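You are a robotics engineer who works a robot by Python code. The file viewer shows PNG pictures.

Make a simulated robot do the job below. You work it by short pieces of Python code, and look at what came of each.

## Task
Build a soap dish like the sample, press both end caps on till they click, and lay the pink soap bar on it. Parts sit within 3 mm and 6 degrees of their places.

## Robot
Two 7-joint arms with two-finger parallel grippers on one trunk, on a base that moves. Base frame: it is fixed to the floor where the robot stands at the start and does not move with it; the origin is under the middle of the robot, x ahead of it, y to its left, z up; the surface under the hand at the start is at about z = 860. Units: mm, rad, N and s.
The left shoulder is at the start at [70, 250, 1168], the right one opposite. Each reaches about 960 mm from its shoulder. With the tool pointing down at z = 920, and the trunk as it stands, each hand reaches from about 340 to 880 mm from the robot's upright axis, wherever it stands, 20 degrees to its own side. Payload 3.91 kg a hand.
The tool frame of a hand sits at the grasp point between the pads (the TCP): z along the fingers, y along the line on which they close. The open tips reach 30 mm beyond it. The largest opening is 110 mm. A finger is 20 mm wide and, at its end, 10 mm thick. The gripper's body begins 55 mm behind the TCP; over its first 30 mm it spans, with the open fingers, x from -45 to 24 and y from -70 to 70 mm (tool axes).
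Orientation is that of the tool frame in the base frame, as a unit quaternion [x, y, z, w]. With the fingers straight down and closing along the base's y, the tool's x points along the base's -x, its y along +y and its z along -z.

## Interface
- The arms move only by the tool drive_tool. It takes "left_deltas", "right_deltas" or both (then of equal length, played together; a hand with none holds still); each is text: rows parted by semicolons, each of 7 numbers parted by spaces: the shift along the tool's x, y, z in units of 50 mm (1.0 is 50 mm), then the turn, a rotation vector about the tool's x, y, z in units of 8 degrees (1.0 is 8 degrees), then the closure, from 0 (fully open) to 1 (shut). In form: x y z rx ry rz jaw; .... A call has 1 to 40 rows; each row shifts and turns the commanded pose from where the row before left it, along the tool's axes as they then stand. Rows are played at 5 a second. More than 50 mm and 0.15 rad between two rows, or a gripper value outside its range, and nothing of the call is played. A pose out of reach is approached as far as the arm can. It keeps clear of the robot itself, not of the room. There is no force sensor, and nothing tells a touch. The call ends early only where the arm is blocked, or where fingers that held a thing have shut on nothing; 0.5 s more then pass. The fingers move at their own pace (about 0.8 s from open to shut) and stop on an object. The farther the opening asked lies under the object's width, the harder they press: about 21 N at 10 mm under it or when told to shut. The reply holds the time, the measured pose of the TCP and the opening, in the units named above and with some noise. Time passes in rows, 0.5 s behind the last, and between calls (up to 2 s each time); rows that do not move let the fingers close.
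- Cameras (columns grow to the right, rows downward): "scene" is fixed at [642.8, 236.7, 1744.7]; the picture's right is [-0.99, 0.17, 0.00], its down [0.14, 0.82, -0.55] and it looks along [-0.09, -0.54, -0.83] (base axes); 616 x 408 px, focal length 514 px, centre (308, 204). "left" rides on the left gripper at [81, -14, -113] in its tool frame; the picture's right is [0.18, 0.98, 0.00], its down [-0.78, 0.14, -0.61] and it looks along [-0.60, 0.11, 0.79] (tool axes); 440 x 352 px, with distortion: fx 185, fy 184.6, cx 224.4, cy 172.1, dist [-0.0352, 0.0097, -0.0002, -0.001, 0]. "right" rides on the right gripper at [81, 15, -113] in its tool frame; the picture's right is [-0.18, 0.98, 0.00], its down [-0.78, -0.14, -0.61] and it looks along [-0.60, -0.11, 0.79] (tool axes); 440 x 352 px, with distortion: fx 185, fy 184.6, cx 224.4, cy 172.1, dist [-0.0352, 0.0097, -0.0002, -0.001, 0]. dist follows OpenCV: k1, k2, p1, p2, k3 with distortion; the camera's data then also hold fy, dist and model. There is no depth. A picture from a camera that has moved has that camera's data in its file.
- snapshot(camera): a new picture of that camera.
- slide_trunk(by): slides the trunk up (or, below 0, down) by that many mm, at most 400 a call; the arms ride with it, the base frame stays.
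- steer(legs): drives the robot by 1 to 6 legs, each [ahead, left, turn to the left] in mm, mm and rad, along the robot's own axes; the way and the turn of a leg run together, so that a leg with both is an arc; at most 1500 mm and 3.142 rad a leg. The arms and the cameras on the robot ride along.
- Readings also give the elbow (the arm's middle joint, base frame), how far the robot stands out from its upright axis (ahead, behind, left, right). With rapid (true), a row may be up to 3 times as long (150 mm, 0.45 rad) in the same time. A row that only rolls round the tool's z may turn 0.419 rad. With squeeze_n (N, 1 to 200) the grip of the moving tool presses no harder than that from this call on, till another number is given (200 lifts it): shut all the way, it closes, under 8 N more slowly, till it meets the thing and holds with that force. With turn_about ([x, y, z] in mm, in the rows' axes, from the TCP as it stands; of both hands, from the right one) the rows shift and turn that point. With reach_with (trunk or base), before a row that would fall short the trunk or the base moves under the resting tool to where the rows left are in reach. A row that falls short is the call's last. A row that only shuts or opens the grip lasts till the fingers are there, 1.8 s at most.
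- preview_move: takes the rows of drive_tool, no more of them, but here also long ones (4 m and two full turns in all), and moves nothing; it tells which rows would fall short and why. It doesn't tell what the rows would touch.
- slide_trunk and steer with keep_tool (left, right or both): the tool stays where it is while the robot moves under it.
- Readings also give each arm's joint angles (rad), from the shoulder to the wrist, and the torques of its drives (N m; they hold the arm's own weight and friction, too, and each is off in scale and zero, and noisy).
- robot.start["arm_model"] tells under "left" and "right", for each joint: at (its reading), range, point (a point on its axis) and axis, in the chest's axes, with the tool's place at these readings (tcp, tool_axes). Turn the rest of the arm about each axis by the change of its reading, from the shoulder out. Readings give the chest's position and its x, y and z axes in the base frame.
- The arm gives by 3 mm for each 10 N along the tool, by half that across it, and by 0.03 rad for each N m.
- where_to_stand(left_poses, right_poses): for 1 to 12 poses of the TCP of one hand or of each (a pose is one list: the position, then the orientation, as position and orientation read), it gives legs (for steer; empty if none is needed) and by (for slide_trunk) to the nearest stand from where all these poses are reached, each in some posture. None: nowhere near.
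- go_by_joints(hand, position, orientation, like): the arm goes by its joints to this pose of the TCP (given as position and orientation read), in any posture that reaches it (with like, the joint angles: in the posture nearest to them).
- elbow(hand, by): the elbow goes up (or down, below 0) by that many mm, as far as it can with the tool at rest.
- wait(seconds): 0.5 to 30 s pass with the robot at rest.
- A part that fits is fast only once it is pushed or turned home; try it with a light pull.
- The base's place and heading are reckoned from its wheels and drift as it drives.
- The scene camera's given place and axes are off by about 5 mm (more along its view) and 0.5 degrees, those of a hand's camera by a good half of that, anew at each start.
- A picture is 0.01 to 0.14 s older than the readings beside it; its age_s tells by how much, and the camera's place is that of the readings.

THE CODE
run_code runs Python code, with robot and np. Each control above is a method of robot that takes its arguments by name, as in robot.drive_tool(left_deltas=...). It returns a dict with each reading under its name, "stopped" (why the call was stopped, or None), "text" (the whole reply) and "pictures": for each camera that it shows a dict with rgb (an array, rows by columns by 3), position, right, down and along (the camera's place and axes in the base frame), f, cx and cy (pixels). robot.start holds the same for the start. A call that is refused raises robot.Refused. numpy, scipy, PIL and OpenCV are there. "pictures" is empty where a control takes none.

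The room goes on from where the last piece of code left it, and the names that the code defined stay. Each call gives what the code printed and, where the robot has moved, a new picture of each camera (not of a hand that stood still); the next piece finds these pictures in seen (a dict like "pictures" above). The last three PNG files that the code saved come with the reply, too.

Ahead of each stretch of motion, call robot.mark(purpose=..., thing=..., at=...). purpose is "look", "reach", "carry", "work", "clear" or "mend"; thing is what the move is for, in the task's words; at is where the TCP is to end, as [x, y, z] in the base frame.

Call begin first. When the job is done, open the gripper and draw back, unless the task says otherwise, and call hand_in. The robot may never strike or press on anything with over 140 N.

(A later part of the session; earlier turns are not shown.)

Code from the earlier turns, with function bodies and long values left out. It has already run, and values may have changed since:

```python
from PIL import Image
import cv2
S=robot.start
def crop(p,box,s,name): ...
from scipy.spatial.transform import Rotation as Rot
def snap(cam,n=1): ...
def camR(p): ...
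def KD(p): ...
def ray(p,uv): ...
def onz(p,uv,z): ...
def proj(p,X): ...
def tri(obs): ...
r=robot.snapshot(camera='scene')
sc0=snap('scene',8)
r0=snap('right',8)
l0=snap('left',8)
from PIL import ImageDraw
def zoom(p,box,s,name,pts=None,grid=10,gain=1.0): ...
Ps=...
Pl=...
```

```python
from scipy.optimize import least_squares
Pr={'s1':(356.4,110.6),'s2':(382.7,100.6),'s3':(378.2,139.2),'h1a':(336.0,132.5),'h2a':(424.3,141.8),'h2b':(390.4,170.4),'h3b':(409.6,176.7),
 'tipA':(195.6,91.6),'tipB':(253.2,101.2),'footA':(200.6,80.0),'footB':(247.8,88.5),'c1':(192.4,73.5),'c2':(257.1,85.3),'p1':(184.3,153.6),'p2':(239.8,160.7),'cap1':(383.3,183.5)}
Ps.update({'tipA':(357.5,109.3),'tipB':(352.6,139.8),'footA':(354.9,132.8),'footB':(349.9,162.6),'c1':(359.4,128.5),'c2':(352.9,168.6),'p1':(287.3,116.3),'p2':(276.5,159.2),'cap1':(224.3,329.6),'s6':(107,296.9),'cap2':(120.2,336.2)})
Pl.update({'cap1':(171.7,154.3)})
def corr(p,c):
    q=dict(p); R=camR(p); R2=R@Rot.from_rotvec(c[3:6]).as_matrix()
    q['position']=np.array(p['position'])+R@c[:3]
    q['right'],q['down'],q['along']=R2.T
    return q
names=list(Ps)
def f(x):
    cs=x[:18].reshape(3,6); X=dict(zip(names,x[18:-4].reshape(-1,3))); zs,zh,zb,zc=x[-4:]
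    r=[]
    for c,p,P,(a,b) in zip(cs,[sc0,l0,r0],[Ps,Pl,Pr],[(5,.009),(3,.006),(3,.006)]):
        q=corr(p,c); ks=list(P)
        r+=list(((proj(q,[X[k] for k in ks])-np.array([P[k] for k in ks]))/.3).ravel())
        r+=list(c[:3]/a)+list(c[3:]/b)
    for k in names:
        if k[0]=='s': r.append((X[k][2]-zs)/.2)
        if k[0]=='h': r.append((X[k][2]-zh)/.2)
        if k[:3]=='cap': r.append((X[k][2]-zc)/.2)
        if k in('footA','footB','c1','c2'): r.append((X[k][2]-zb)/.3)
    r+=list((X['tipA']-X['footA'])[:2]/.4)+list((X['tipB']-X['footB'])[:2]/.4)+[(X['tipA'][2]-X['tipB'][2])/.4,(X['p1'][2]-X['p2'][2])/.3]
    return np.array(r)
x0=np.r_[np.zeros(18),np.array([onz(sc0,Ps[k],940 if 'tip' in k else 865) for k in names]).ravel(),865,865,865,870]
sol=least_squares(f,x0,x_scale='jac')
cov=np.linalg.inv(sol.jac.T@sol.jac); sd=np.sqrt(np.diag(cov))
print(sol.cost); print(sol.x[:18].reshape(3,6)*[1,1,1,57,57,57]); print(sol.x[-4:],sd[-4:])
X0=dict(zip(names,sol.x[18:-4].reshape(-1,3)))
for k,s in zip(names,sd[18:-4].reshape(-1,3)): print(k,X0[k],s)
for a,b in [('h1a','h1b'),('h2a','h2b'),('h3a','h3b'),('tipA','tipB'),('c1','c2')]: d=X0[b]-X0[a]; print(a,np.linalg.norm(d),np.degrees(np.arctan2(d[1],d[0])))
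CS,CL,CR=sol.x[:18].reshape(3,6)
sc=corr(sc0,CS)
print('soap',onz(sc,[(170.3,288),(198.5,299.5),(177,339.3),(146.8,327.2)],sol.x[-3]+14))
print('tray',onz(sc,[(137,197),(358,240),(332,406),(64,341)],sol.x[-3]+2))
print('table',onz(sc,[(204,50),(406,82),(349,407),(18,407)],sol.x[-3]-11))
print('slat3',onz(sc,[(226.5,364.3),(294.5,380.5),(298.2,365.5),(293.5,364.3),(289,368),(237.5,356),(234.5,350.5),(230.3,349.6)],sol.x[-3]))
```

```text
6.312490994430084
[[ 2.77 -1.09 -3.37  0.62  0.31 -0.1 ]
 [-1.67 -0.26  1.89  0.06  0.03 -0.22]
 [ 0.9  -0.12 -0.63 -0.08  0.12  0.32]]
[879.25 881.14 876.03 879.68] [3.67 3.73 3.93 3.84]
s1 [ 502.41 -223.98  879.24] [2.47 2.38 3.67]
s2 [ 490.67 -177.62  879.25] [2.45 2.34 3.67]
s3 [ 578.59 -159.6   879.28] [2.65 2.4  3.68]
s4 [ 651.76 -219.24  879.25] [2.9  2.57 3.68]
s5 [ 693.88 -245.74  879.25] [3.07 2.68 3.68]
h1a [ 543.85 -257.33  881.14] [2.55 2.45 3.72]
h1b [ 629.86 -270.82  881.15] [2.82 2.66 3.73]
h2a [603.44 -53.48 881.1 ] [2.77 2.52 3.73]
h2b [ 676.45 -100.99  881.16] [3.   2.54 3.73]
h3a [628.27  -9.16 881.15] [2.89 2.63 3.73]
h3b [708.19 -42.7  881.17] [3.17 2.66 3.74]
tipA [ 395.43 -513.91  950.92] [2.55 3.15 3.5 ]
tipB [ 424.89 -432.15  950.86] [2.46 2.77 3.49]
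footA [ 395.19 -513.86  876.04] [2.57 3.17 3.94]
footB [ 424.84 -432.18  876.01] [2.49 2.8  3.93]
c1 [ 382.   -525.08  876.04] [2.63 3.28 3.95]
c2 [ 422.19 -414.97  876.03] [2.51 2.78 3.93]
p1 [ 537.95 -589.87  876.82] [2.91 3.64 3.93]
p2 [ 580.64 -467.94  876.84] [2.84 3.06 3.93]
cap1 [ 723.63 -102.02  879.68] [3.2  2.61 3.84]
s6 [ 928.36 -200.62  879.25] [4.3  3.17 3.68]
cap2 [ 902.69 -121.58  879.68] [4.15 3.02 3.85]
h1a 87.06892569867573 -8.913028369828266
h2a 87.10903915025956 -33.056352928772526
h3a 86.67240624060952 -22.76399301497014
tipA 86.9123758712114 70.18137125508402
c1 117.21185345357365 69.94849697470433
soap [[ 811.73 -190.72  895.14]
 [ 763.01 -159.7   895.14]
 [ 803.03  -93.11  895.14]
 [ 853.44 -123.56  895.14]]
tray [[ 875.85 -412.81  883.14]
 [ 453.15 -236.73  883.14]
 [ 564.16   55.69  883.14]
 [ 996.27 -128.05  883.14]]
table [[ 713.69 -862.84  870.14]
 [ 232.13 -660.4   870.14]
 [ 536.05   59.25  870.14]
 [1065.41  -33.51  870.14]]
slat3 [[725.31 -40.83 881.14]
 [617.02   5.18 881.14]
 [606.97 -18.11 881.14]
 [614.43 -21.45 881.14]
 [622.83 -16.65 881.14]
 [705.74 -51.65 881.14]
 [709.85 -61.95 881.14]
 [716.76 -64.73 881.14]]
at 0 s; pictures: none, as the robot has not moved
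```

```python
AM=S['arm_model']['right']
def fk(q,AM=AM):
    R=np.eye(3);t=np.zeros(3);pts=[]
    for i in range(7):
        p=np.array(AM['point'][i]);a=np.array(AM['axis'][i]);a=a/np.linalg.norm(a)
        pts.append(R@p+t)
        Ri=Rot.from_rotvec(a*(q[i]-AM['at'][i])).as_matrix()
        t=R@(p-Ri@p)+t;R=R@Ri
    return R@np.array(AM['tcp'])+t,R@np.array(AM['tool_axes']).T,np.array(pts)
R0=np.diag([-1.,1,-1])
def ori(yaw,tilt=0):
    # tilt>0: fingers lean toward the camera side (tool +x)
    return Rot.from_euler('z',yaw,degrees=True).as_matrix()@R0@Rot.from_euler('y',tilt,degrees=True).as_matrix()
rng=np.array(AM['range'])
def ik(P,R,q0,base,dz=0):
    Rb=Rot.from_euler('z',base[2],degrees=True).as_matrix()
    Pc=Rb.T@(np.array(P)-[base[0],base[1],1167.6+dz])-[4,1,0];Rc=Rb.T@R
    def f(q):
        p,r,_=fk(q)
        return np.r_[p-Pc,200*Rot.from_matrix(r@Rc.T).as_rotvec(),0.5*(q-q0),1.5*((q-rng.mean(1))/(rng[:,1]-rng[:,0])*2)**5]
    s=least_squares(f,np.clip(q0,rng[:,0]+.01,rng[:,1]-.01),bounds=(rng[:,0],rng[:,1]))
    return s.x,np.linalg.norm(s.fun[:6]),np.minimum(s.x-rng[:,0],rng[:,1]-s.x).min()
print(ori(0,60))
q0=np.array(AM['at'])
poses={'s6':([928,-200,900],ori(-10)),'s6up':([928,-200,1000],ori(-10)),'cap2':([903,-121,900],ori(-10)),'s2':([490,-178,900],ori(-20)),'A':([395,-514,1010],ori(-20)),'Blow':([425,-432,905],ori(-20)),'sl70':([410,-473,1000],ori(70)),'sl-110':([410,-473,1000],ori(-110)),'sl3':([668,-26,900],ori(-23)),'flip':([430,-480,955],ori(-20,65)),'flipend':([480,-380,900],ori(-20,-25))}
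for base in [(125,30,0),(95,20,10),(55,20,20),(80,80,15)]:
    print(base)
    for k,(P,R) in poses.items():
        for dz in ([0,150,300] if 'flip' in k else [0]):
            q,e,m=ik(P,R,q0,base,dz); print('  ',k,dz,q,round(e,1),round(m,2))
print(onz(sc,[(450,150),(560,195),(420,400),(520,310),(570,335)],0))
print(robot.where_to_stand(right_poses=[list(P)+list(Rot.from_matrix(R).as_quat()) for P,R in poses.values()])['text'])
print([robot.snapshot(camera='right')['pictures']['right']['position'] for i in range(4)])
```

```text
[[-0.5   0.   -0.87]
 [ 0.    1.    0.  ]
 [ 0.87  0.   -0.5 ]]
(125, 30, 0)
   s6 0 [-1.15  2.57  0.71  1.42  2.05 -0.75  0.74] 112.9 0.0
   s6up 0 [-1.15  2.57  0.9   1.31  2.03 -1.01  0.72] 83.5 0.0
   cap2 0 [-1.15  2.57  0.79  1.54  1.96 -0.73  0.91] 129.5 0.0
   s2 0 [-1.02  2.43  0.65  2.43  1.45 -0.92  1.91] 0.0 0.08
   A 0 [ 0.76  2.19 -1.02  2.28  1.82 -1.19  0.52] 0.0 0.23
   Blow 0 [ 0.22  2.   -0.77  2.38  1.5  -0.92  0.97] 0.0 0.13
   sl70 0 [ 0.68  2.13 -0.92  2.35  1.78 -1.17 -0.89] 0.0 0.16
   sl-110 0 [ 0.57  2.18 -0.87  2.35  1.82 -1.09  2.23] 0.0 0.16
   sl3 0 [-1.15  2.57  0.9   2.    1.73 -0.82  1.67] 80.6 0.0
   flip 0 [-0.72  2.11 -0.07  1.74  2.46 -1.77  0.33] 0.0 0.24
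   flip 150 [ 1.05  1.31 -1.7   1.53  2.04 -1.92  0.52] 0.0 0.08
   flip 300 [ 0.75  1.05 -1.6   1.14  1.93 -1.8   0.33] 0.0 0.21
   flipend 0 [ 0.18  1.77 -0.68  2.51  0.81 -1.04  1.49] 8.5 0.0
   flipend 150 [-0.51  1.21 -0.19  2.31  0.4  -1.14  1.28] 0.0 0.21
   flipend 300 [-0.42  0.85 -0.32  1.94  0.18 -0.97  1.06] 0.0 0.57
(95, 20, 10)
   s6 0 [-1.15  2.57  0.55  1.25  2.24 -0.84  0.64] 64.5 0.0
   s6up 0 [-1.15  2.57  0.75  1.1   2.17 -1.15  0.63] 34.7 0.0
   cap2 0 [-1.15  2.57  0.66  1.38  2.1  -0.82  0.84] 76.3 0.0
   s2 0 [ 0.87  1.15 -1.09  2.46  1.27 -1.67  1.75] 0.0 0.05
   A 0 [ 1.05  2.32 -1.27  2.28  1.78 -1.28  0.5 ] 0.0 0.23
   Blow 0 [ 0.42  2.13 -1.1   2.4   1.52 -0.8   0.95] 0.0 0.12
   sl70 0 [ 0.96  2.27 -1.21  2.36  1.76 -1.22 -0.92] 0.0 0.15
   sl-110 0 [ 0.87  2.29 -1.17  2.36  1.79 -1.15  2.21] 0.0 0.15
   sl3 0 [-1.15  2.57  0.83  1.91  1.78 -0.92  1.72] 28.4 0.0
   flip 0 [-0.4   2.02 -0.45  1.76  2.45 -1.75  0.31] 0.0 0.26
   flip 150 [ 0.39  1.46 -1.06  1.55  2.05 -1.9   0.5 ] 0.0 0.11
   flip 300 [ 0.48  1.17 -1.33  1.16  1.95 -1.77  0.32] 0.0 0.24
   flipend 0 [ 0.41  1.95 -1.05  2.51  0.77 -0.88  1.6 ] 13.4 0.0
   flipend 150 [-0.27  1.62 -0.72  2.32  0.25 -0.94  1.9 ] 0.0 0.19
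   flipend 300 [-0.61  0.85 -0.15  1.95  0.17 -0.93  1.17] 0.0 0.54
(55, 20, 20)
   s6 0 [ 1.27  0.71 -1.1   0.79  1.22 -1.6   0.54] 0.0 0.41
   s6up 0 [-1.15  2.57  0.45  0.84  2.47 -1.24  0.43] 2.7 0.0
   cap2 0 [-1.15  2.57  0.44  1.18  2.36 -0.89  0.67] 34.4 0.0
   s2 0 [ 0.42  1.36 -0.64  2.46  1.29 -1.59  1.7 ] 0.0 0.05
   A 0 [ 1.26  2.46 -1.42  2.22  1.73 -1.4   0.46] 0.0 0.11
   Blow 0 [ 0.56  2.25 -1.36  2.35  1.59 -0.73  0.85] 0.0 0.17
   sl70 0 [ 1.19  2.4  -1.39  2.3   1.73 -1.33 -0.97] 0.0 0.16
   sl-110 0 [ 1.12  2.41 -1.38  2.3   1.75 -1.27  2.16] 0.0 0.15
   sl3 0 [-1.09  2.48  0.68  1.85  1.84 -0.93  1.68] 0.0 0.06
   flip 0 [-0.14  2.02 -0.84  1.7   2.48 -1.74  0.2 ] 0.0 0.27
   flip 150 [-0.39  1.63 -0.54  1.49  2.24 -1.72  0.31] 0.0 0.29
   flip 300 [ 0.17  1.25 -1.07  1.1   2.02 -1.74  0.23] 0.0 0.27
   flipend 0 [ 0.66  2.11 -1.39  2.51  0.7  -0.8   1.66] 1.7 0.0
   flipend 150 [ 0.02  1.76 -1.16  2.29  0.14 -0.82  2.17] 0.0 0.23
   flipend 300 [-0.7   0.41  0.32  1.93  0.25 -0.97  0.68] 0.0 0.45
(80, 80, 15)
   s6 0 [ 1.27  0.7  -1.11  0.82  1.23 -1.6   0.49] 0.0 0.4
   s6up 0 [-1.15  2.57  0.49  0.87  2.43 -1.24  0.38] 2.6 0.0
   cap2 0 [-1.15  2.57  0.47  1.2   2.33 -0.9   0.63] 31.8 0.0
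   s2 0 [ 0.16  1.45 -0.41  2.47  1.3  -1.51  1.56] 0.0 0.04
   A 0 [ 1.16  2.4  -1.4   2.1   1.78 -1.33  0.31] 0.0 0.16
   Blow 0 [ 0.55  2.24 -1.35  2.25  1.68 -0.73  0.65] 0.0 0.26
   sl70 0 [ 1.12  2.36 -1.38  2.19  1.76 -1.29 -1.12] 0.0 0.2
   sl-110 0 [ 1.04  2.38 -1.35  2.19  1.79 -1.22  2.  ] 0.0 0.19
   sl3 0 [-1.07  2.46  0.66  1.91  1.81 -0.92  1.63] 0.0 0.09
   flip 0 [-0.31  2.04 -0.73  1.6   2.44 -1.77  0.08] 0.0 0.24
   flip 150 [-0.14  1.54 -0.66  1.38  2.07 -1.88  0.27] 0.0 0.13
   flip 300 [ 0.36  1.21 -1.27  0.97  1.98 -1.79  0.11] 0.0 0.22
   flipend 0 [ 0.71  2.14 -1.44  2.44  0.77 -0.7   1.46] 0.0 0.07
   flipend 150 [ 0.15  1.79 -1.28  2.22  0.13 -0.69  2.08] 0.0 0.29
   flipend 300 [-0.69  0.43  0.37  1.87  0.37 -0.93  0.5 ] 0.0 0.46
[[ -243.9  -1099.82     0.  ]
 [ -617.12  -788.54    -0.  ]
 [  199.4    -99.25     0.  ]
 [ -248.51  -337.45     0.  ]
 [ -384.57  -219.35    -0.  ]]
legs: [[150.0, 150.0, 0.0], [0.0, 0.0, 0.524]]
by: 100.0
[array([ 331.9, -462.1, 1235.5]), array([ 331.9, -462.1, 1235.5]), array([ 331.9, -462.1, 1235.5]), array([ 331.9, -462.1, 1235.5])]
at 0 s; pictures: scene
```

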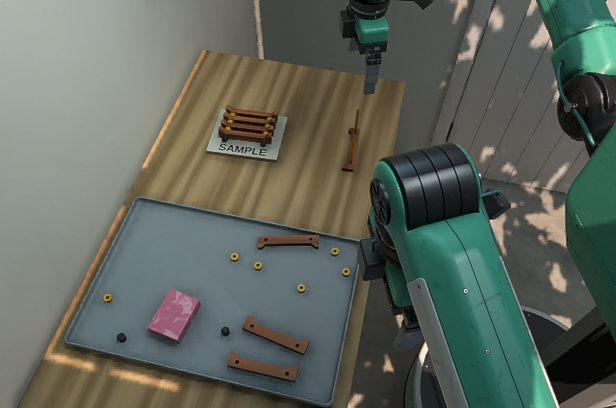

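```python
robot.mark(purpose='reach',thing='first spacer',at=[603,-305,1123])
r=robot.slide_trunk(by=90,keep_tool='right'); print(r['text'])
r=robot.steer(legs=[[86,42,0.262]]); print(r['text'])
LAST=r
```

```text
time_s: 2.1
left_position: [501.4, 10.9, 1301.5]
left_orientation: [-0.001, 1.0, 0.001, -0.001]
left_gripper_width: 110.0
left_joint angles: [1.864, 0.323, -1.307, 1.688, -1.239, 1.88, -1.686]
left_joint torques: [34.03, -0.57, 4.03, -1.74, 0.28, 0.0, 0.19]
left_elbow: [435.9, 358.9, 1374.4]
right_position: [413.2, -477.2, 1123.6]
right_orientation: [0.0, 1.0, 0.001, -0.001]
right_gripper_width: 109.8
right_joint angles: [0.134, 1.758, -0.091, 2.119, 1.752, -1.511, 0.522]
right_joint torques: [8.27, 18.06, 7.56, -1.07, -0.01, 0.0, -0.23]
right_elbow: [80.5, -643.9, 1333.7]
trunk travel left (down, up): [-693.0, 247.0]
robot x, y, heading: [-0.8, -3.5, -0.0]
stands out: [546.0, 290.0, 428.0, 724.0]
chest position: [4.7, -3.0, 1257.1]
chest axes: [[1.0, 0.0, -0.0032], [0.0, 1.0, 0.0016], [0.0032, -0.0016, 1.0]]
time_s: 4.0
left_position: [562.4, 191.4, 1301.5]
left_orientation: [-0.131, 0.991, 0.001, -0.001]
left_gripper_width: 110.0
left_joint angles: [1.866, 0.323, -1.307, 1.688, -1.237, 1.88, -1.684]
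left_joint torques: [34.29, 0.56, 5.05, -1.77, 0.18, -0.04, 0.07]
left_elbow: [409.5, 513.4, 1376.3]
right_position: [602.7, -303.2, 1121.7]
right_orientation: [-0.13, 0.992, 0.001, -0.001]
right_gripper_width: 109.8
right_joint angles: [0.14, 1.759, -0.094, 2.119, 1.754, -1.513, 0.52]
right_joint torques: [8.28, 17.72, 7.76, -1.23, -0.06, 0.11, -0.32]
right_elbow: [325.3, -549.0, 1328.4]
trunk travel left (down, up): [-693.0, 247.0]
robot x, y, heading: [84.0, 49.4, 0.259]
stands out: [546.0, 290.0, 428.0, 724.0]
chest position: [85.5, 51.3, 1257.7]
chest axes: [[0.9661, 0.2582, -0.0031], [-0.2582, 0.9661, 0.0016], [0.0034, -0.0007, 1.0]]
at 4 s; pictures: scene, right, left
```

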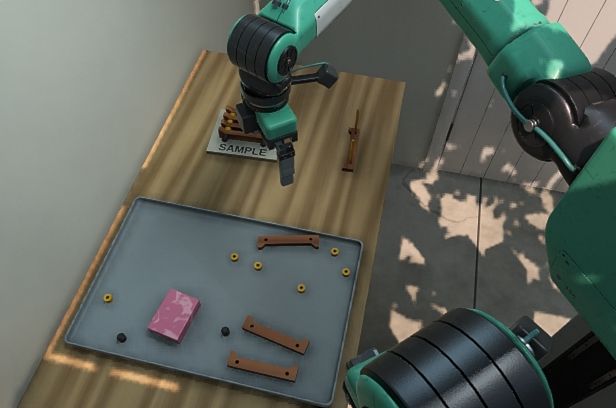

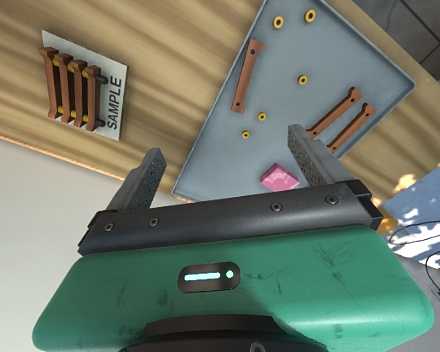

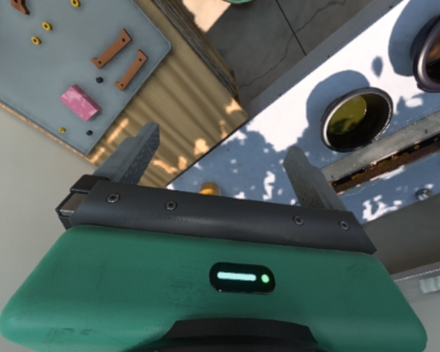

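```python
PIC={}
def take(name,n=6):
    p=snap('right',n); p['read']=LAST; PIC[name]=p; return p
p=take('p1')
def toolpose(r): return np.array(r['right_position'],float),Rot.from_quat(r['right_orientation']).as_matrix()
for pp,rr in [(r0,S),(p,LAST)]:
    P,R=toolpose(rr); print(R.T@(pp['position']-P),(R.T@camR(pp)).T.round(4).tolist())
a=robot.snapshot(camera='right')['pictures']['right'];b=robot.snapshot(camera='right')['pictures']['right']
print(a['position'],b['position'],seen['right']['position'],np.abs(a['rgb'].astype(float)-b['rgb']).mean())
ks=['s1','s2','s3','s4','s5','h1a','h1b','h2a','h2b','h3a','h3b']
zoom(p,(222,2,382,162),7,'a.png',pts=proj(corr(p,CR),[X0[k] for k in ks]))
zoom(p,(30,22,140,148),9,'b.png',gain=1.2)
```

```text
[  81.6    16.53 -112.57] [[-0.1786, 0.9839, 0.0008], [-0.7761, -0.1404, -0.6147], [-0.6047, -0.1104, 0.7887]]
[  78.98   14.54 -113.83] [[-0.1775, 0.9841, -0.001], [-0.7756, -0.1405, -0.6154], [-0.6058, -0.1085, 0.7882]]
[ 522.9 -309.7 1235.7] [ 522.9 -309.7 1235.7] [ 522.9 -309.7 1235.7] 5.899965564738292
at 4 s; pictures: a.png, b.png
```

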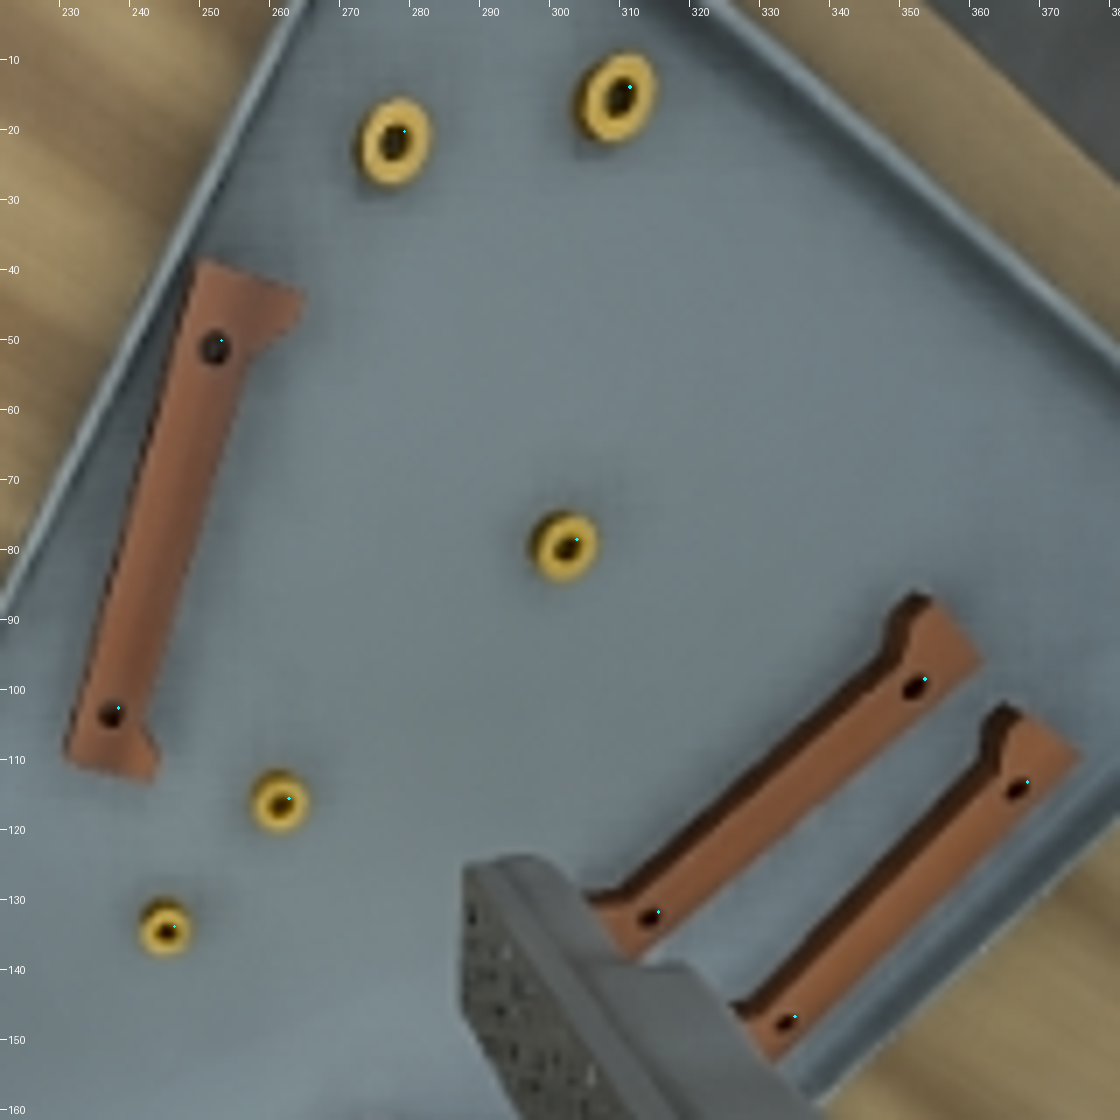

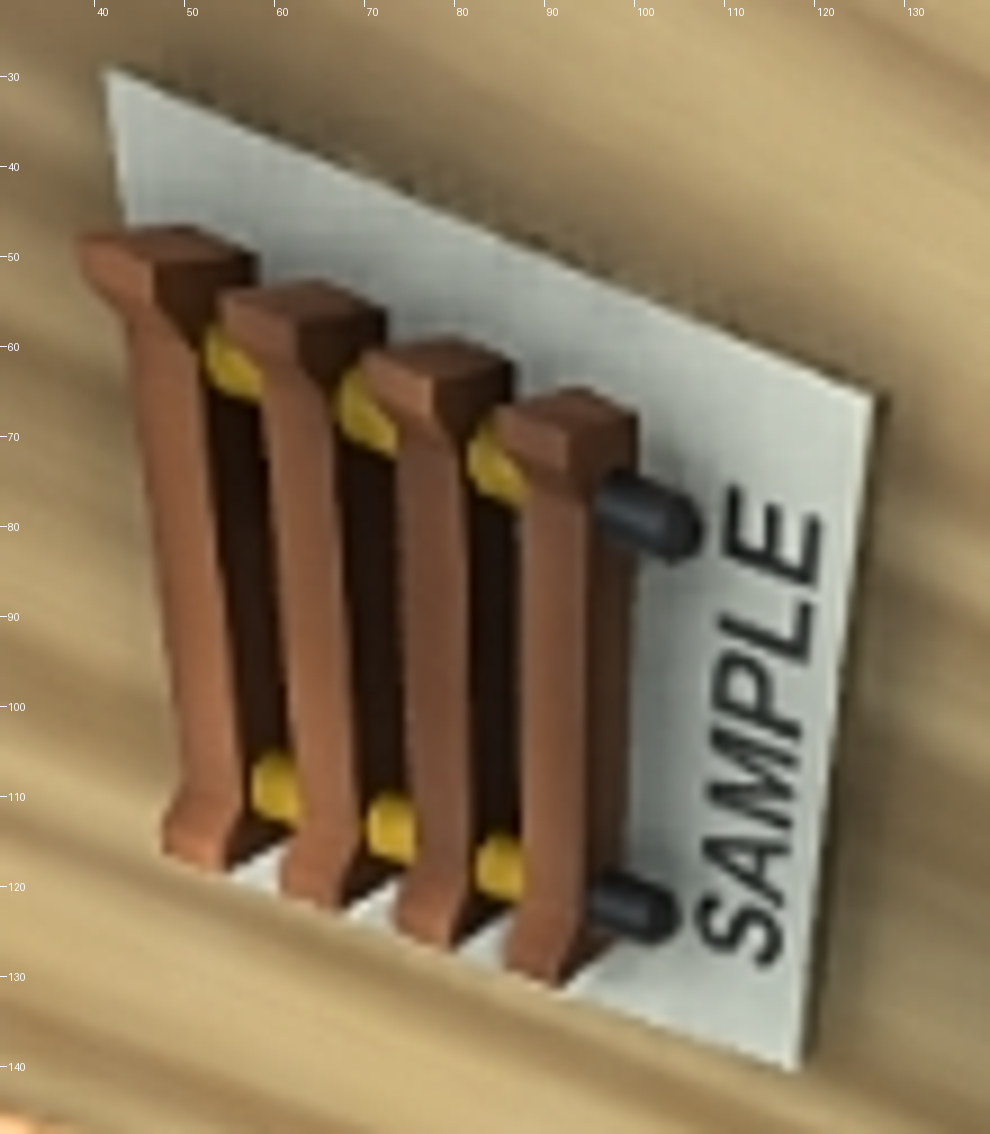

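```python
TC=np.array([81,14.7,-113.]); RC=camR({'right':[-0.178,0.984,0],'down':[-0.7759,-0.1404,-0.615],'along':[-0.6052,-0.1095,0.7885]})
def tool_of(p):
    R=camR(p)@RC.T; return np.array(p['position'])-R@TC,R
def yawtilt(R):
    M=R@R0.T; return Rot.from_matrix(M).as_euler('ZYX',degrees=True)
CMD=dict(P=None,R=None,w=110.)
CMD['P'],CMD['R']=tool_of(PIC['p1'])
print(CMD['P'],yawtilt(CMD['R']))
def rows_for(seq,P=None,R=None):
    P=CMD['P'].copy() if P is None else P;R=CMD['R'].copy() if R is None else R;out=[]
    for p,r,w in seq:
        d=R.T@(p-P)/50; rv=np.degrees(Rot.from_matrix(R.T@r).as_rotvec())/8
        out.append(' '.join('%.5f'%v for v in [*d,*rv,np.clip(1-w/110,0,1)])); P=p;R=r
    return ';'.join(out)
def plan(pts,R=None,w=None,v=42,blend=40,acc=16,rspan=(0,1),wspan=(0,.7),rmax=0.13,vend=None):
    """polyline through pts with rounded corners, eased speed"""
    Q=[CMD['P']]+[np.array(p,float) for p in pts]; R=CMD['R'] if R is None else R; w=CMD['w'] if w is None else w
    C=[Q[0]]
    for i in range(1,len(Q)-1):
        a,b,c=Q[i-1:i+2]; la=np.linalg.norm(b-a);lc=np.linalg.norm(c-b)
        s=b+(a-b)*min(blend/la,.5);e=b+(c-b)*min(blend/lc,.5)
        for t in np.linspace(0,1,15): C.append((1-t)**2*s+2*t*(1-t)*b+t*t*e)
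    C.append(Q[-1]);C=np.array(C); L=np.r_[0,np.cumsum(np.linalg.norm(np.diff(C,axis=0),axis=1)+1e-9)]
    rv=Rot.from_matrix(CMD['R'].T@R).as_rotvec()
    for n in range(1,200):
        k=np.arange(n); sp=np.minimum(np.minimum((k+.6)*acc,(n-k-.4)*acc),v)
        if sp.sum()<L[-1]: continue
        u=np.cumsum(sp)/sp.sum()
        ur=np.clip((u-rspan[0])/(rspan[1]-rspan[0]),0,1)
        if np.diff(np.r_[0,ur]).max()*np.linalg.norm(rv)<=rmax: break
    uw=np.clip((u-wspan[0])/(wspan[1]-wspan[0]),0,1)
    return [(np.array([np.interp(a*L[-1],L,C[:,j]) for j in range(3)]),CMD['R']@Rot.from_rotvec(rv*b).as_matrix(),CMD['w']+(w-CMD['w'])*c) for a,b,c in zip(u,ur,uw)]
LOG=[]
def play(seq,name=None,**kw):
    global LAST
    for i in range(0,len(seq),40):
        s=seq[i:i+40]
        LAST=robot.drive_tool(right_deltas=rows_for(s),**kw)
        CMD['P'],CMD['R'],CMD['w']=s[-1][0].copy(),s[-1][1].copy(),s[-1][2]
        if LAST['stopped']: print('STOPPED',LAST['text']); break
    p=take(name or 'tmp'); P,R=tool_of(p)
    LOG.append((name,CMD['P'].copy(),CMD['R'].copy(),P,R,LAST))
    print(name,'rows',len(seq),'t',LAST['time_s'],'cmd',CMD['P'],yawtilt(CMD['R']),'| cam-tool',P,yawtilt(R),'| read',LAST['right_position'],'w',LAST['right_gripper_width'])
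    print('    q',LAST['right_joint angles'],'tau',LAST['right_joint torques'],'chest',LAST['chest position'])
    return p
robot.mark(purpose='reach',thing='first spacer',at=[653,-221,990])
p=play(plan([[653,-221,990]],ori(15),w=40),'p2')
print(LAST['text'])
```

```text
[ 604.74 -302.68 1122.57] [14.96  0.06  0.18]
p2 rows 7 t 6.5 cmd [ 653. -221.  990.] [15.  0.  0.] | cam-tool [ 649.97 -220.46  988.61] [14.86 -0.11 -0.2 ] | read [648.7, -222.3, 990.9] w 39.5
    q [-0.785, 2.091, 0.349, 2.032, 1.698, -0.972, 0.716] tau [14.48, 9.19, 6.4, -0.49, -0.1, -0.08, -0.39] chest [86.0, 51.6, 1257.7]
time_s: 6.5
left_position: [562.6, 191.4, 1301.5]
left_orientation: [-0.131, 0.991, 0.001, -0.001]
left_gripper_width: 110.0
left_joint angles: [1.866, 0.323, -1.307, 1.689, -1.237, 1.88, -1.684]
left_joint torques: [33.4, 0.6, 4.32, -1.98, 0.21, -0.04, 0.06]
left_elbow: [410.9, 509.0, 1374.2]
right_position: [648.7, -222.3, 990.9]
right_orientation: [-0.129, 0.992, -0.002, 0.002]
right_gripper_width: 39.5
right_joint angles: [-0.785, 2.091, 0.349, 2.032, 1.698, -0.972, 0.716]
right_joint torques: [14.48, 9.19, 6.4, -0.49, -0.1, -0.08, -0.39]
right_elbow: [453.4, -463.4, 1390.3]
right joints allow a turn about the tool's z of: [2.618, -3.665]
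trunk travel left (down, up): [-693.0, 247.0]
robot x, y, heading: [83.8, 49.2, 0.258]
stands out: [546.0, 290.0, 428.0, 682.0]
chest position: [86.0, 51.6, 1257.7]
chest axes: [[0.9662, 0.2579, -0.0036], [-0.2579, 0.9662, 0.0013], [0.0038, -0.0003, 1.0]]
at 6 s; pictures: scene, right
```

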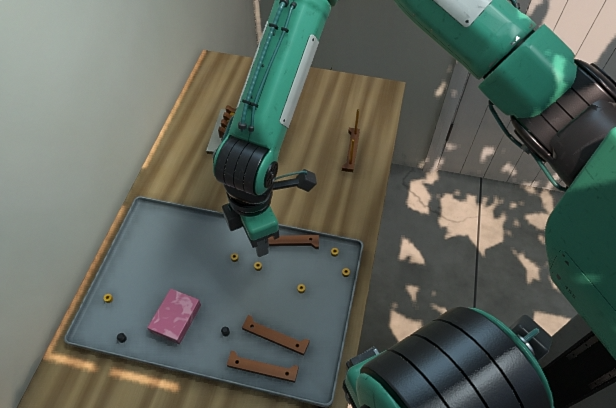

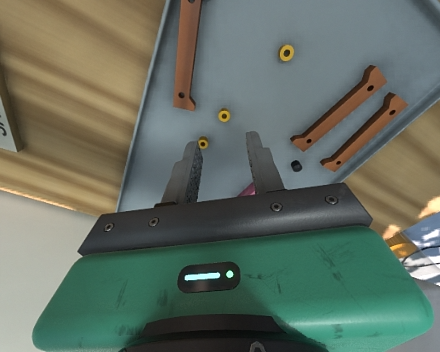

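```python
print(seen.keys(),[ (k,v['position']) for k,v in seen.items()])
for i in range(4):
    a=snap('right');b=snap('left');P,R=tool_of(a)
    q=LAST['right_joint angles'];pf,Rf,_=fk(q);Rc=np.array(LAST['chest axes']).T
    print(P,yawtilt(R),b['position'],LAST['right_position'],Rc@pf+LAST['chest position'],q)
    if i<3: LAST=robot.wait(seconds=0.5)
```

```text
dict_keys(['scene', 'right', 'left']) [('scene', array([ 642.7,  236.7, 1744.7])), ('right', array([ 567.6, -226.7, 1101.4])), ('left', array([ 488.2,  154.8, 1413.2]))]
[ 649.97 -220.46  988.61] [14.86 -0.11 -0.2 ] [ 488.2  154.8 1413.2] [648.7, -222.3, 990.9] [ 646.59 -220.97  993.3 ] [-0.785, 2.091, 0.349, 2.032, 1.698, -0.972, 0.716]
[ 649.94 -220.56  988.48] [14.86 -0.09 -0.2 ] [ 488.2  154.7 1413.2] [648.6, -222.4, 990.8] [ 646.57 -220.94  993.21] [-0.785, 2.091, 0.349, 2.032, 1.698, -0.972, 0.716]
[ 649.93 -220.58  988.47] [14.86 -0.09 -0.2 ] [ 488.2  154.7 1413.2] [648.6, -222.4, 990.8] [ 646.31 -220.87  993.26] [-0.785, 2.091, 0.349, 2.032, 1.7, -0.972, 0.716]
[ 649.93 -220.58  988.47] [14.87 -0.08 -0.21] [ 488.2  154.7 1413.2] [648.6, -222.4, 990.8] [ 646.31 -220.87  993.26] [-0.785, 2.091, 0.349, 2.032, 1.7, -0.972, 0.716]
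at 8 s; pictures: scene
```

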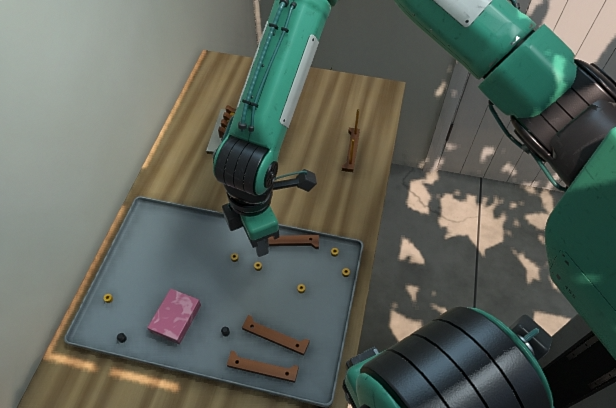

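```python
from scipy.ndimage import map_coordinates, gaussian_filter1d
def samp(p,uv):
    a=p['avg']; uv=np.asarray(uv)
    return np.stack([map_coordinates(a[...,c],[uv[:,1],uv[:,0]],order=1,mode='nearest') for c in range(3)],-1)
def ortho(p,c,half,res=0.1,z=None,yaw=0):
    hx,hy=(half,half) if np.isscalar(half) else half
    gx=np.arange(-hx,hx,res);gy=np.arange(hy,-hy,-res);X,Y=np.meshgrid(gx,gy)
    cs,sn=np.cos(np.radians(yaw)),np.sin(np.radians(yaw))
    W=np.stack([c[0]+cs*X-sn*Y,c[1]+sn*X+cs*Y,np.full(X.shape,c[2])],-1).reshape(-1,3)
    uv=fproj(p,W).reshape(*X.shape,2).astype(np.float32)
    return np.clip(cv2.remap(p['avg'].astype(np.float32),uv[...,0],uv[...,1],cv2.INTER_CUBIC),0,255).astype(np.uint8)
def fproj(p,X):
    c=(np.asarray(X,float).reshape(-1,3)-p['position'])@camR(p); return cproj(p,c)
def cproj(p,c):
    K,D=KD(p);x=c[:,0]/c[:,2];y=c[:,1]/c[:,2];r2=x*x+y*y;g=1+D[0]*r2+D[1]*r2*r2
    return np.c_[K[0,0]*(x*g+2*D[2]*x*y+D[3]*(r2+2*x*x))+K[0,2],K[1,1]*(y*g+D[2]*(r2+2*y*y)+2*D[3]*x*y)+K[1,2]]
def circfit(p,c,r,sign=1,ch=(1,0,0),span=2.5,it=4,ang=None):
    c=np.array(c,float);th=np.linspace(0,2*np.pi,36,endpoint=False) if ang is None else np.radians(ang)
    e=np.c_[np.cos(th),np.sin(th),0*th]
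    for _ in range(it):
        t=np.linspace(max(r-span,0.2),r+span,51)
        W=c+e[:,None,:]*t[None,:,None]
        I=(samp(p,fproj(p,W))@np.array(ch,float)).reshape(len(th),-1)
        g=np.clip(sign*np.gradient(gaussian_filter1d(I,2,axis=1),axis=1),0,None)
        g=np.clip(g-0.3*g.max(1,keepdims=True),0,None)+1e-9
        rr=(g*t).sum(1)/g.sum(1)
        s=least_squares(lambda x:e[:,:2]@x[:2]+x[2]-rr,[0,0,r],loss='soft_l1',f_scale=.2)
        c[:2]+=s.x[:2];r=s.x[2]
    return c,r,np.std(s.fun)
OBS={}
def holeobs(name,ks,X,C):
    p=corr(PIC[name],C)
    for k in ks:
        c,r,e=circfit(p,X[k],3.2); uv=fproj(p,c)[0]; OBS[(name,k)]=uv; print(name,k,c,round(r,2),round(e,2),uv)
X1={k:X0[k]+[2,-2,0] for k in ks}
holeobs('p1',ks,X1,CR)
p=corr(PIC['p2'],CR)
X2={k:onz(p,uv,X0[k][2]) for k,uv in {'s3':(287.5,53),'s4':(224.3,116),'h1b':(181,95.5),'h2a':(376.5,84),'h2b':(305.5,141.5),'h3a':(395.5,108),'h3b':(335,163)}.items()}
holeobs('p2',list(X2),X2,CR)
zoom(p,(160,80,310,210),8,'a.png',pts=[v for (n,k),v in OBS.items() if n=='p2'],gain=1.3)
```

```text
p1 s1 [ 504.5  -225.54  879.24] 3.17 0.1 [277.93  21.93]
p1 s2 [ 492.58 -179.07  879.25] 3.2 0.1 [310.13  15.46]
p1 s3 [ 581.06 -161.24  879.28] 2.91 0.19 [302.57  79.96]
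p1 s4 [ 654.04 -220.91  879.25] 3.0 0.2 [261.71 116.6 ]
p1 s5 [ 695.77 -247.64  879.25] 2.65 0.17 [245.38 134.62]
p1 h1a [ 545.61 -258.63  881.14] 3.5 0.16 [252.18  51.3 ]
p1 h1b [ 632.09 -272.52  881.15] 3.21 0.16 [237.4  103.76]
p1 h2a [606.13 -55.14 881.1 ] 3.06 0.11 [352.12  99.85]
p1 h2b [ 678.61 -102.95  881.16] 2.86 0.16 [314.29 132.63]
p1 h3a [630.72 -10.82 881.15] 2.85 0.16 [366.82 114.34]
p1 h3b [710.64 -44.86 881.17] 2.79 0.11 [333.71 147.62]
p2 s3 [ 580.93 -160.4   879.28] 3.21 0.09 [286.37  52.72]
p2 s4 [ 652.94 -219.42  879.25] 3.13 0.1 [223.83 115.74]
p2 h1b [ 631.04 -270.27  881.15] 3.34 0.08 [181.04  94.76]
p2 h2a [599.92 -50.86 881.1 ] 3.98 1.12 [376.82  83.02]
p2 h2b [ 677.4  -102.87  881.16] 3.14 0.12 [308.54 140.6 ]
p2 h3a [629.91 -12.47 881.15] 3.21 0.12 [391.88 112.01]
p2 h3b [708.91 -45.82 881.17] 3.13 0.17 [338.05 162.29]
at 8 s; pictures: a.png
```

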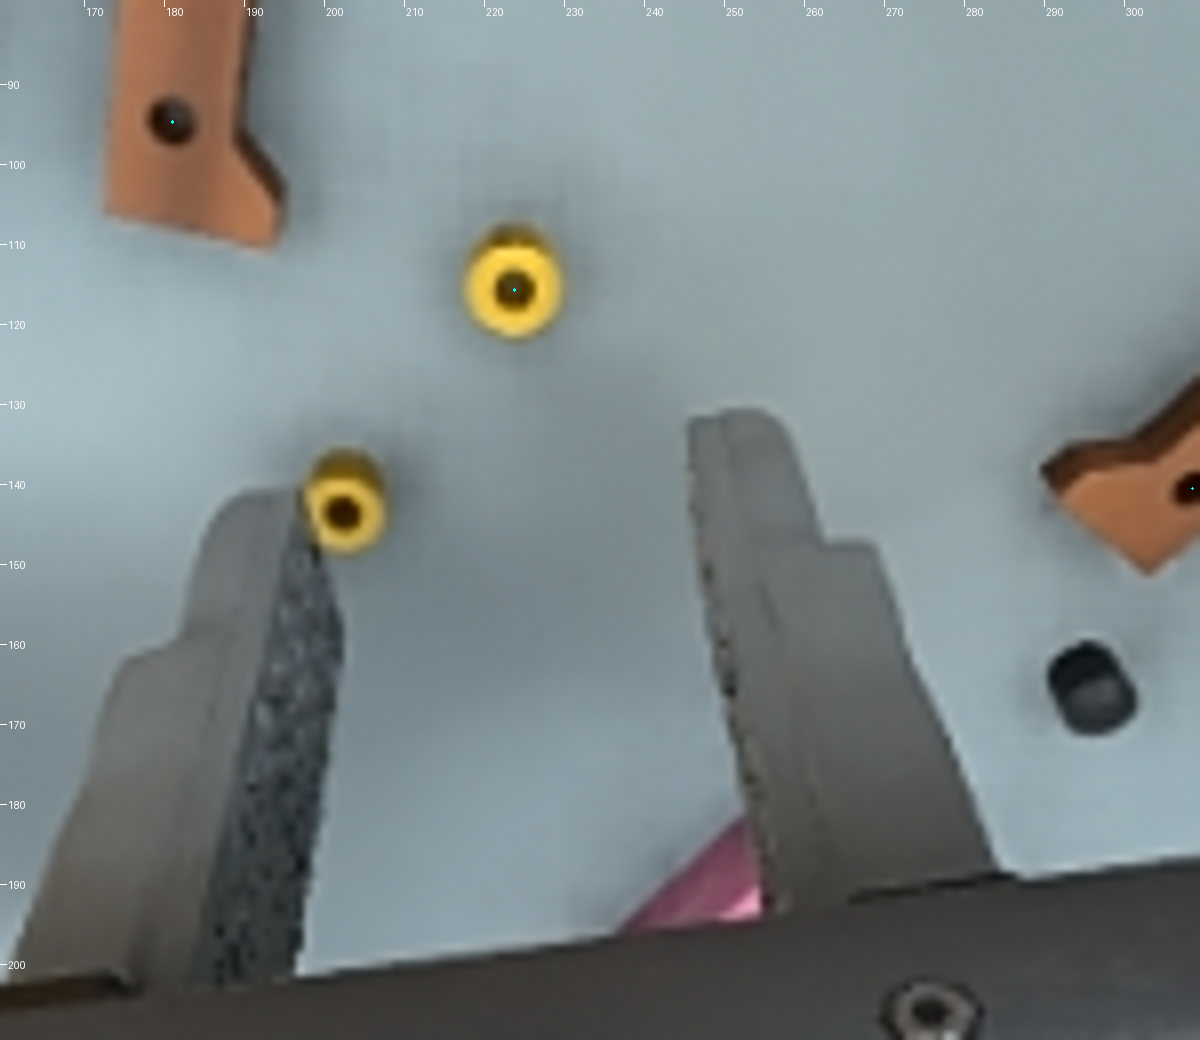

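```python
holeobs('p2',['h2a','s5'],{'h2a':np.array([605.5,-56,881.1]),'s5':onz(p,(202.3,143.5),879.25)},CR)
def toolcam(C):
    q=dict(PIC['p1']);q['position']=TC;q['right'],q['down'],q['along']=RC.T
    return corr(q,C)
def fing(w): return np.array([[10,-w/2,30],[-10,-w/2,30],[10,w/2,30],[-10,w/2,30],[10,-w/2,0],[-10,-w/2,0],[10,w/2,0],[-10,w/2,0],[10,-w/2,-20],[10,w/2,-20]])
print(fproj(toolcam(CR),fing(39.5))[:4],fproj(toolcam(CR),fing(109.8))[:4])
zoom(PIC['p2'],(175,120,275,205),12,'a.png',pts=fproj(toolcam(CR),fing(39.5)),gain=1.4)
zoom(PIC['p1'],(115,135,185,215),12,'b.png',pts=fproj(toolcam(CR),fing(109.8)),gain=1.4)
zoom(PIC['p1'],(275,115,345,195),12,'c.png',pts=fproj(toolcam(CR),fing(109.8)),gain=1.4)
```

```text
p2 h2a [605.5  -55.87 881.1 ] 3.22 0.14 [369.96  87.82]
p2 s5 [ 694.48 -245.66  879.25] 3.14 0.16 [202.39 143.71]
[[198.24 139.83]
 [203.95 158.67]
 [243.57 132.17]
 [246.2  152.01]] [[160.01 146.41]
 [168.17 164.34]
 [285.74 125.17]
 [285.36 145.89]]
at 8 s; pictures: a.png, b.png, c.png
```

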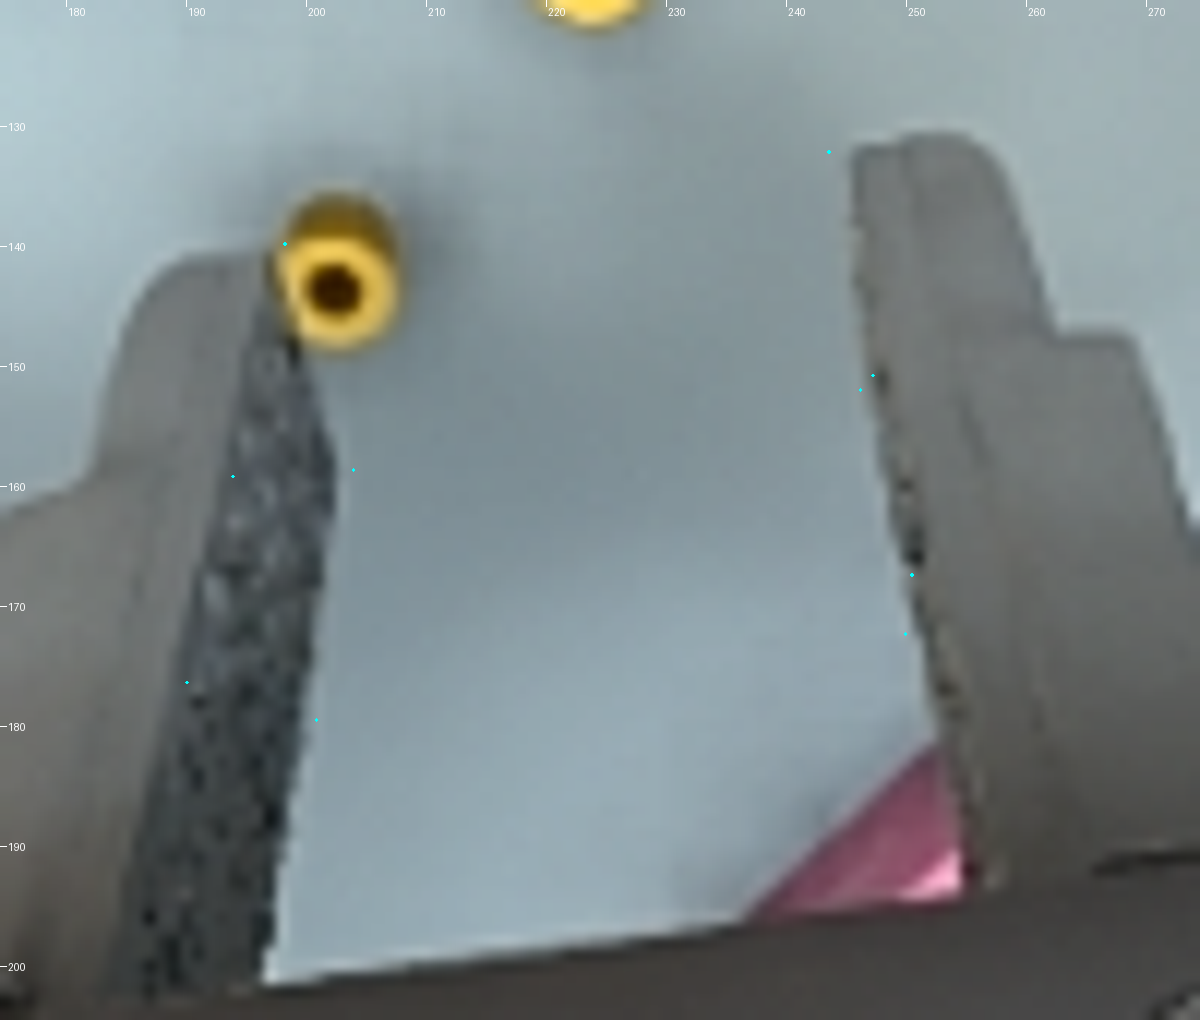

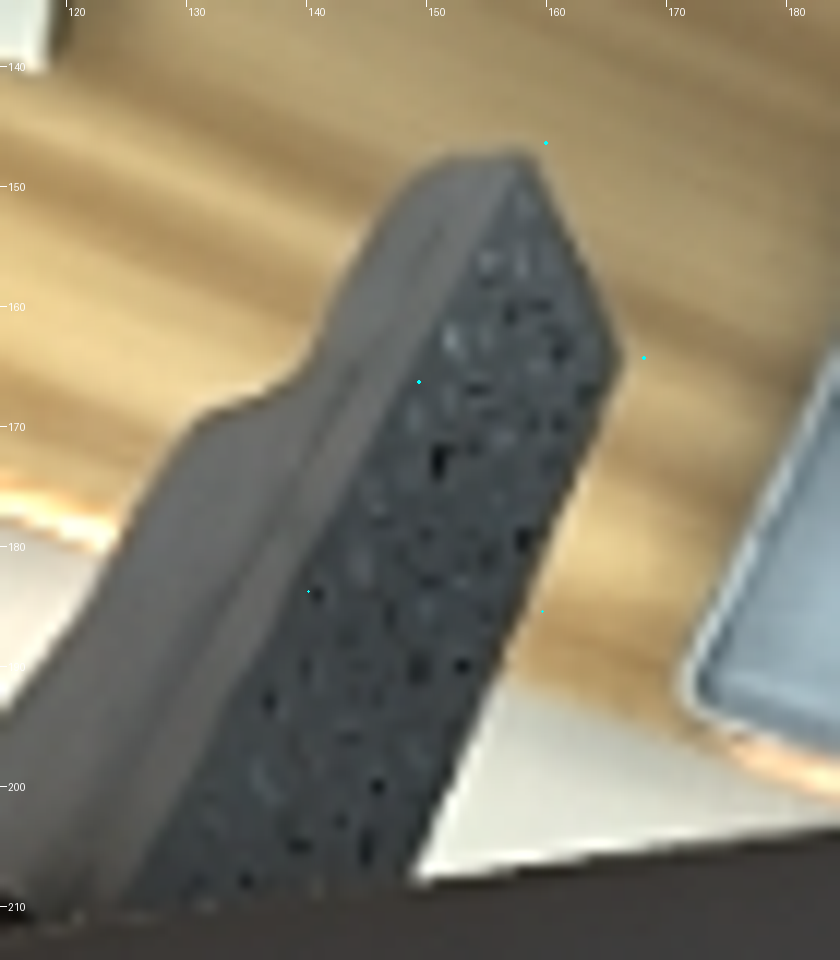

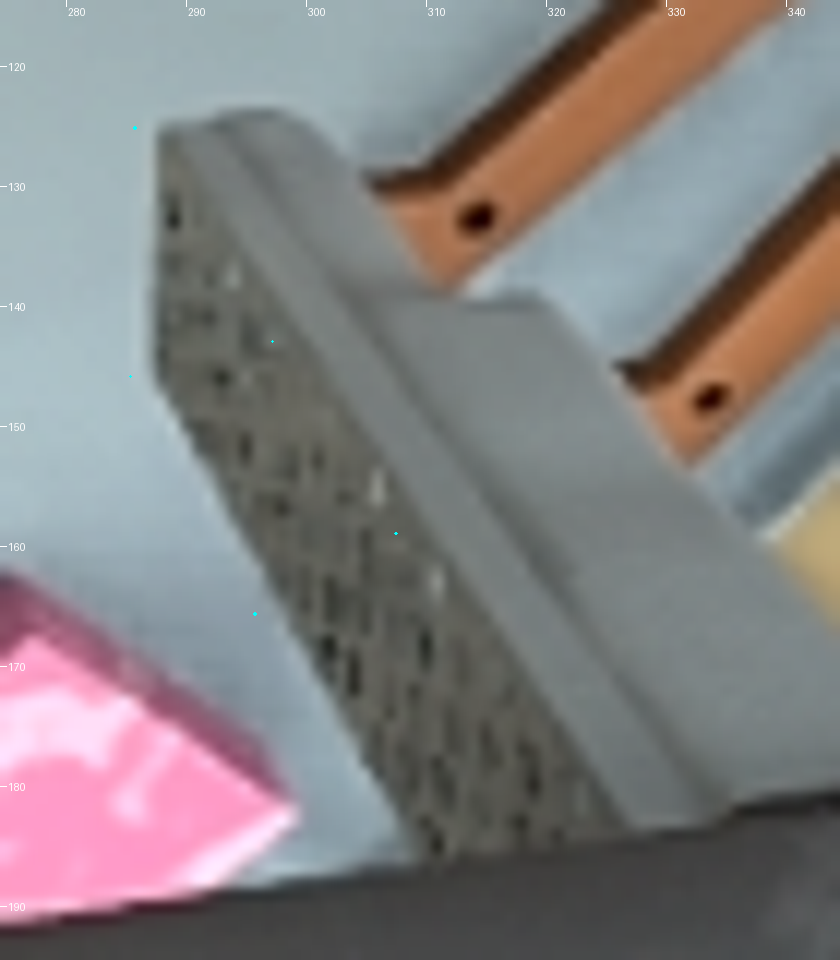

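```python
FOBS=[(39.5,0,(196.9,140.3)),(39.5,1,(202.6,158.3)),(39.5,2,(245.4,131.7)),(109.8,0,(158.3,146.6)),(109.8,1,(166.5,164.2)),(109.8,2,(287.6,124.8)),(109.8,3,(287.3,145.8))]
PIC['r0']=r0;PIC['sc0']=sc0;PIC['l0']=l0; r0['read']=S
for n,Pd in [('r0',Pr),('sc0',Ps),('l0',Pl)]:
    for k,v in Pd.items(): OBS[(n,k)]=np.array(v)
X=dict(X0); PN={}
def pcorr(p,e):
    # per-picture pose error: shift in base frame, turn about the TCP
    q=dict(p);R=camR(p);P,_=tool_of(p);D=Rot.from_rotvec(e[3:]).as_matrix()
    q['position']=P+e[:3]+D@(np.array(p['position'])-P);q['right'],q['down'],q['along']=(D@R).T
    return q
def BA(sp=1.0,sr=0.002,verbose=True,extra=None):
    global CR,CS,X,PN,ZS
    pn=sorted({n for n,k in OBS}-{'sc0','l0'}); kn=sorted({k for n,k in OBS})
    by={n:[k for m,k in OBS if m==n] for n in pn+['sc0','l0']}
    def un(x): return x[:18].reshape(3,6),x[18:24],dict(zip(pn,x[24:24+6*len(pn)].reshape(-1,6))),dict(zip(kn,x[24+6*len(pn):].reshape(-1,3)))
    def f(x,rep=False):
        cs,(zs,zh,zb,zc,dw,_u),E,Y=un(x);r=[[_u]]
        for c,(a,b) in zip(cs,[(6,.009),(4,.008),(2.5,.005)]): r+=[c[:3]/a,c[3:]/b]
        for n,kk in by.items():
            if n=='sc0': q=corr(sc0,cs[0]);s=.25
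            elif n=='l0': q=corr(l0,cs[1]);s=.3
            else:
                q=corr(pcorr(PIC[n],E[n]),cs[2]);s=.3 if n=='r0' else .15
                r+=[E[n]/([4,4,sp,sr,sr,.006] if n=='r0' else [sp,sp,sp,sr,sr,sr])]
            d=fproj(q,[Y[k] for k in kk])-np.array([OBS[(n,k)] for k in kk]); r.append(d.ravel()/s)
            if rep: print(n,'rms',d.std().round(2),'max',np.abs(d).max().round(2),E.get(n,np.zeros(6))*[1,1,1,57,57,57])
        tc=toolcam(cs[2])
        r+=[(fproj(tc,[fing(w+dw)[i] for w,i,uv in FOBS])-np.array([uv for w,i,uv in FOBS])).ravel()/.35]
        for k in kn:
            if k[0]=='s': r.append([(Y[k][2]-zs)/.1])
            if k[0]=='h': r.append([(Y[k][2]-zh)/.1])
            if k[:3]=='cap': r.append([(Y[k][2]-zc)/.2])
            if k in('footA','footB','c1','c2'): r.append([(Y[k][2]-zb)/.2])
        r+=[(Y['tipA']-Y['footA'])[:2]/.2,(Y['tipB']-Y['footB'])[:2]/.2,[(Y['tipA'][2]-Y['tipB'][2])/.2,(Y['p1'][2]-Y['p2'][2])/.3]]
        return np.concatenate(r)
    x0=np.r_[CS,CL,CR,879,881,876,880,3,0,np.array([PN.get(n,np.zeros(6)) for n in pn]).ravel(),np.array([X[k] for k in kn]).ravel()]
    s=least_squares(f,x0,x_scale='jac',loss='soft_l1',f_scale=2,max_nfev=25)
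    sd=np.sqrt(np.diag(np.linalg.inv(s.jac.T@s.jac)))
    cs,ZS,PN,X=un(s.x);CS,_,CR=cs
    f(s.x,verbose);print('cost',s.cost,'CR',CR*[1,1,1,57,57,57],sd[12:18]*[1,1,1,57,57,57],'Z',ZS,sd[18:24])
BA()
for k in X: print(k,X[k])
```

```text
p1 rms 0.05 max 0.12 [-0.14  0.48 -0.51 -0.01 -0.01 -0.01]
p2 rms 0.03 max 0.06 [ 0.07 -0.39  0.98  0.06  0.01  0.02]
r0 rms 0.13 max 0.45 [-0.24 -2.55 -0.46 -0.01 -0.   -0.17]
sc0 rms 0.07 max 0.19 [0. 0. 0. 0. 0. 0.]
l0 rms 0.08 max 0.16 [0. 0. 0. 0. 0. 0.]
cost 13.346697949095578 CR [ 0.64 -0.06 -0.05 -0.07  0.2   0.21] [0.47 0.49 0.93 0.16 0.15 0.12] Z [874.66 876.47 871.11 875.14   2.7   -0.  ] [2.26 2.27 2.5  2.42 0.53 1.  ]
c1 [ 382.66 -528.55  871.11]
c2 [ 423.29 -417.28  871.12]
cap1 [ 727.91 -101.38  875.14]
cap2 [ 908.83 -121.15  875.14]
footA [ 396.08 -517.24  871.12]
footB [ 425.99 -434.63  871.11]
h1a [ 546.02 -257.96  876.47]
h1b [ 633.15 -271.72  876.47]
h2a [606.42 -52.23 876.46]
h2b [ 680.08 -100.23  876.48]
h3a [631.32  -7.54 876.47]
h3b [712.24 -41.55 876.47]
p1 [ 540.25 -594.04  871.93]
p2 [ 583.32 -470.88  871.96]
s1 [ 504.34 -224.53  874.65]
s2 [ 492.26 -177.66  874.66]
s3 [ 581.48 -159.41  874.67]
s4 [ 655.31 -219.6   874.66]
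s5 [ 697.78 -246.37  874.66]
s6 [ 934.79 -201.05  874.66]
tipA [ 396.16 -517.25  946.8 ]
tipB [ 426.   -434.61  946.79]
at 8 s; pictures: none, as the robot has not moved
```

```python
print(robot.preview_move(right_deltas=rows_for(plan([[935,-201,960],[935,-201,898]],ori(0))))['text'])
print(robot.preview_move(right_deltas=rows_for(plan([[672,-25,960],[672,-25,898]],ori(-23))))['text'])
print(robot.preview_move(right_deltas=rows_for(plan([[396,-517,1000],[396,-517,902]],ori(-20))))['text'])
robot.mark(purpose='reach',thing='first spacer',at=[655,-220,925])
p=play(plan([[658,-220,926]],ori(15),w=30),'p3')
```

```text
right hand would fall short: row 7, 8, 9, 10, 11 (row 7: joint 1, 2 at its end (1 is at the shoulder); short by 10.0 mm and 0.0 rad; another posture of the arm reaches the last pose; with reach_with the robot looks for a place from which the rows are in reach)
right hand would fall short: row 7, 8, 9 (row 7: joint 1, 2 at its end (1 is at the shoulder); short by 13.0 mm and 0.035 rad; another posture of the arm reaches the last pose; with reach_with the robot looks for a place from which the rows are in reach)
every row is in reach
p3 rows 4 t 9.2 cmd [ 658. -220.  926.] [15.  0.  0.] | cam-tool [ 654.3  -219.76  927.09] [14.89 -0.03 -0.14] | read [654.5, -221.1, 927.9] w 29.8
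    q [-0.97, 2.149, 0.365, 1.963, 1.637, -0.831, 0.752] tau [15.83, 6.92, 5.31, -0.22, -0.16, 0.1, -0.37] chest [86.0, 51.6, 1257.7]
at 9 s; pictures: scene, right
```

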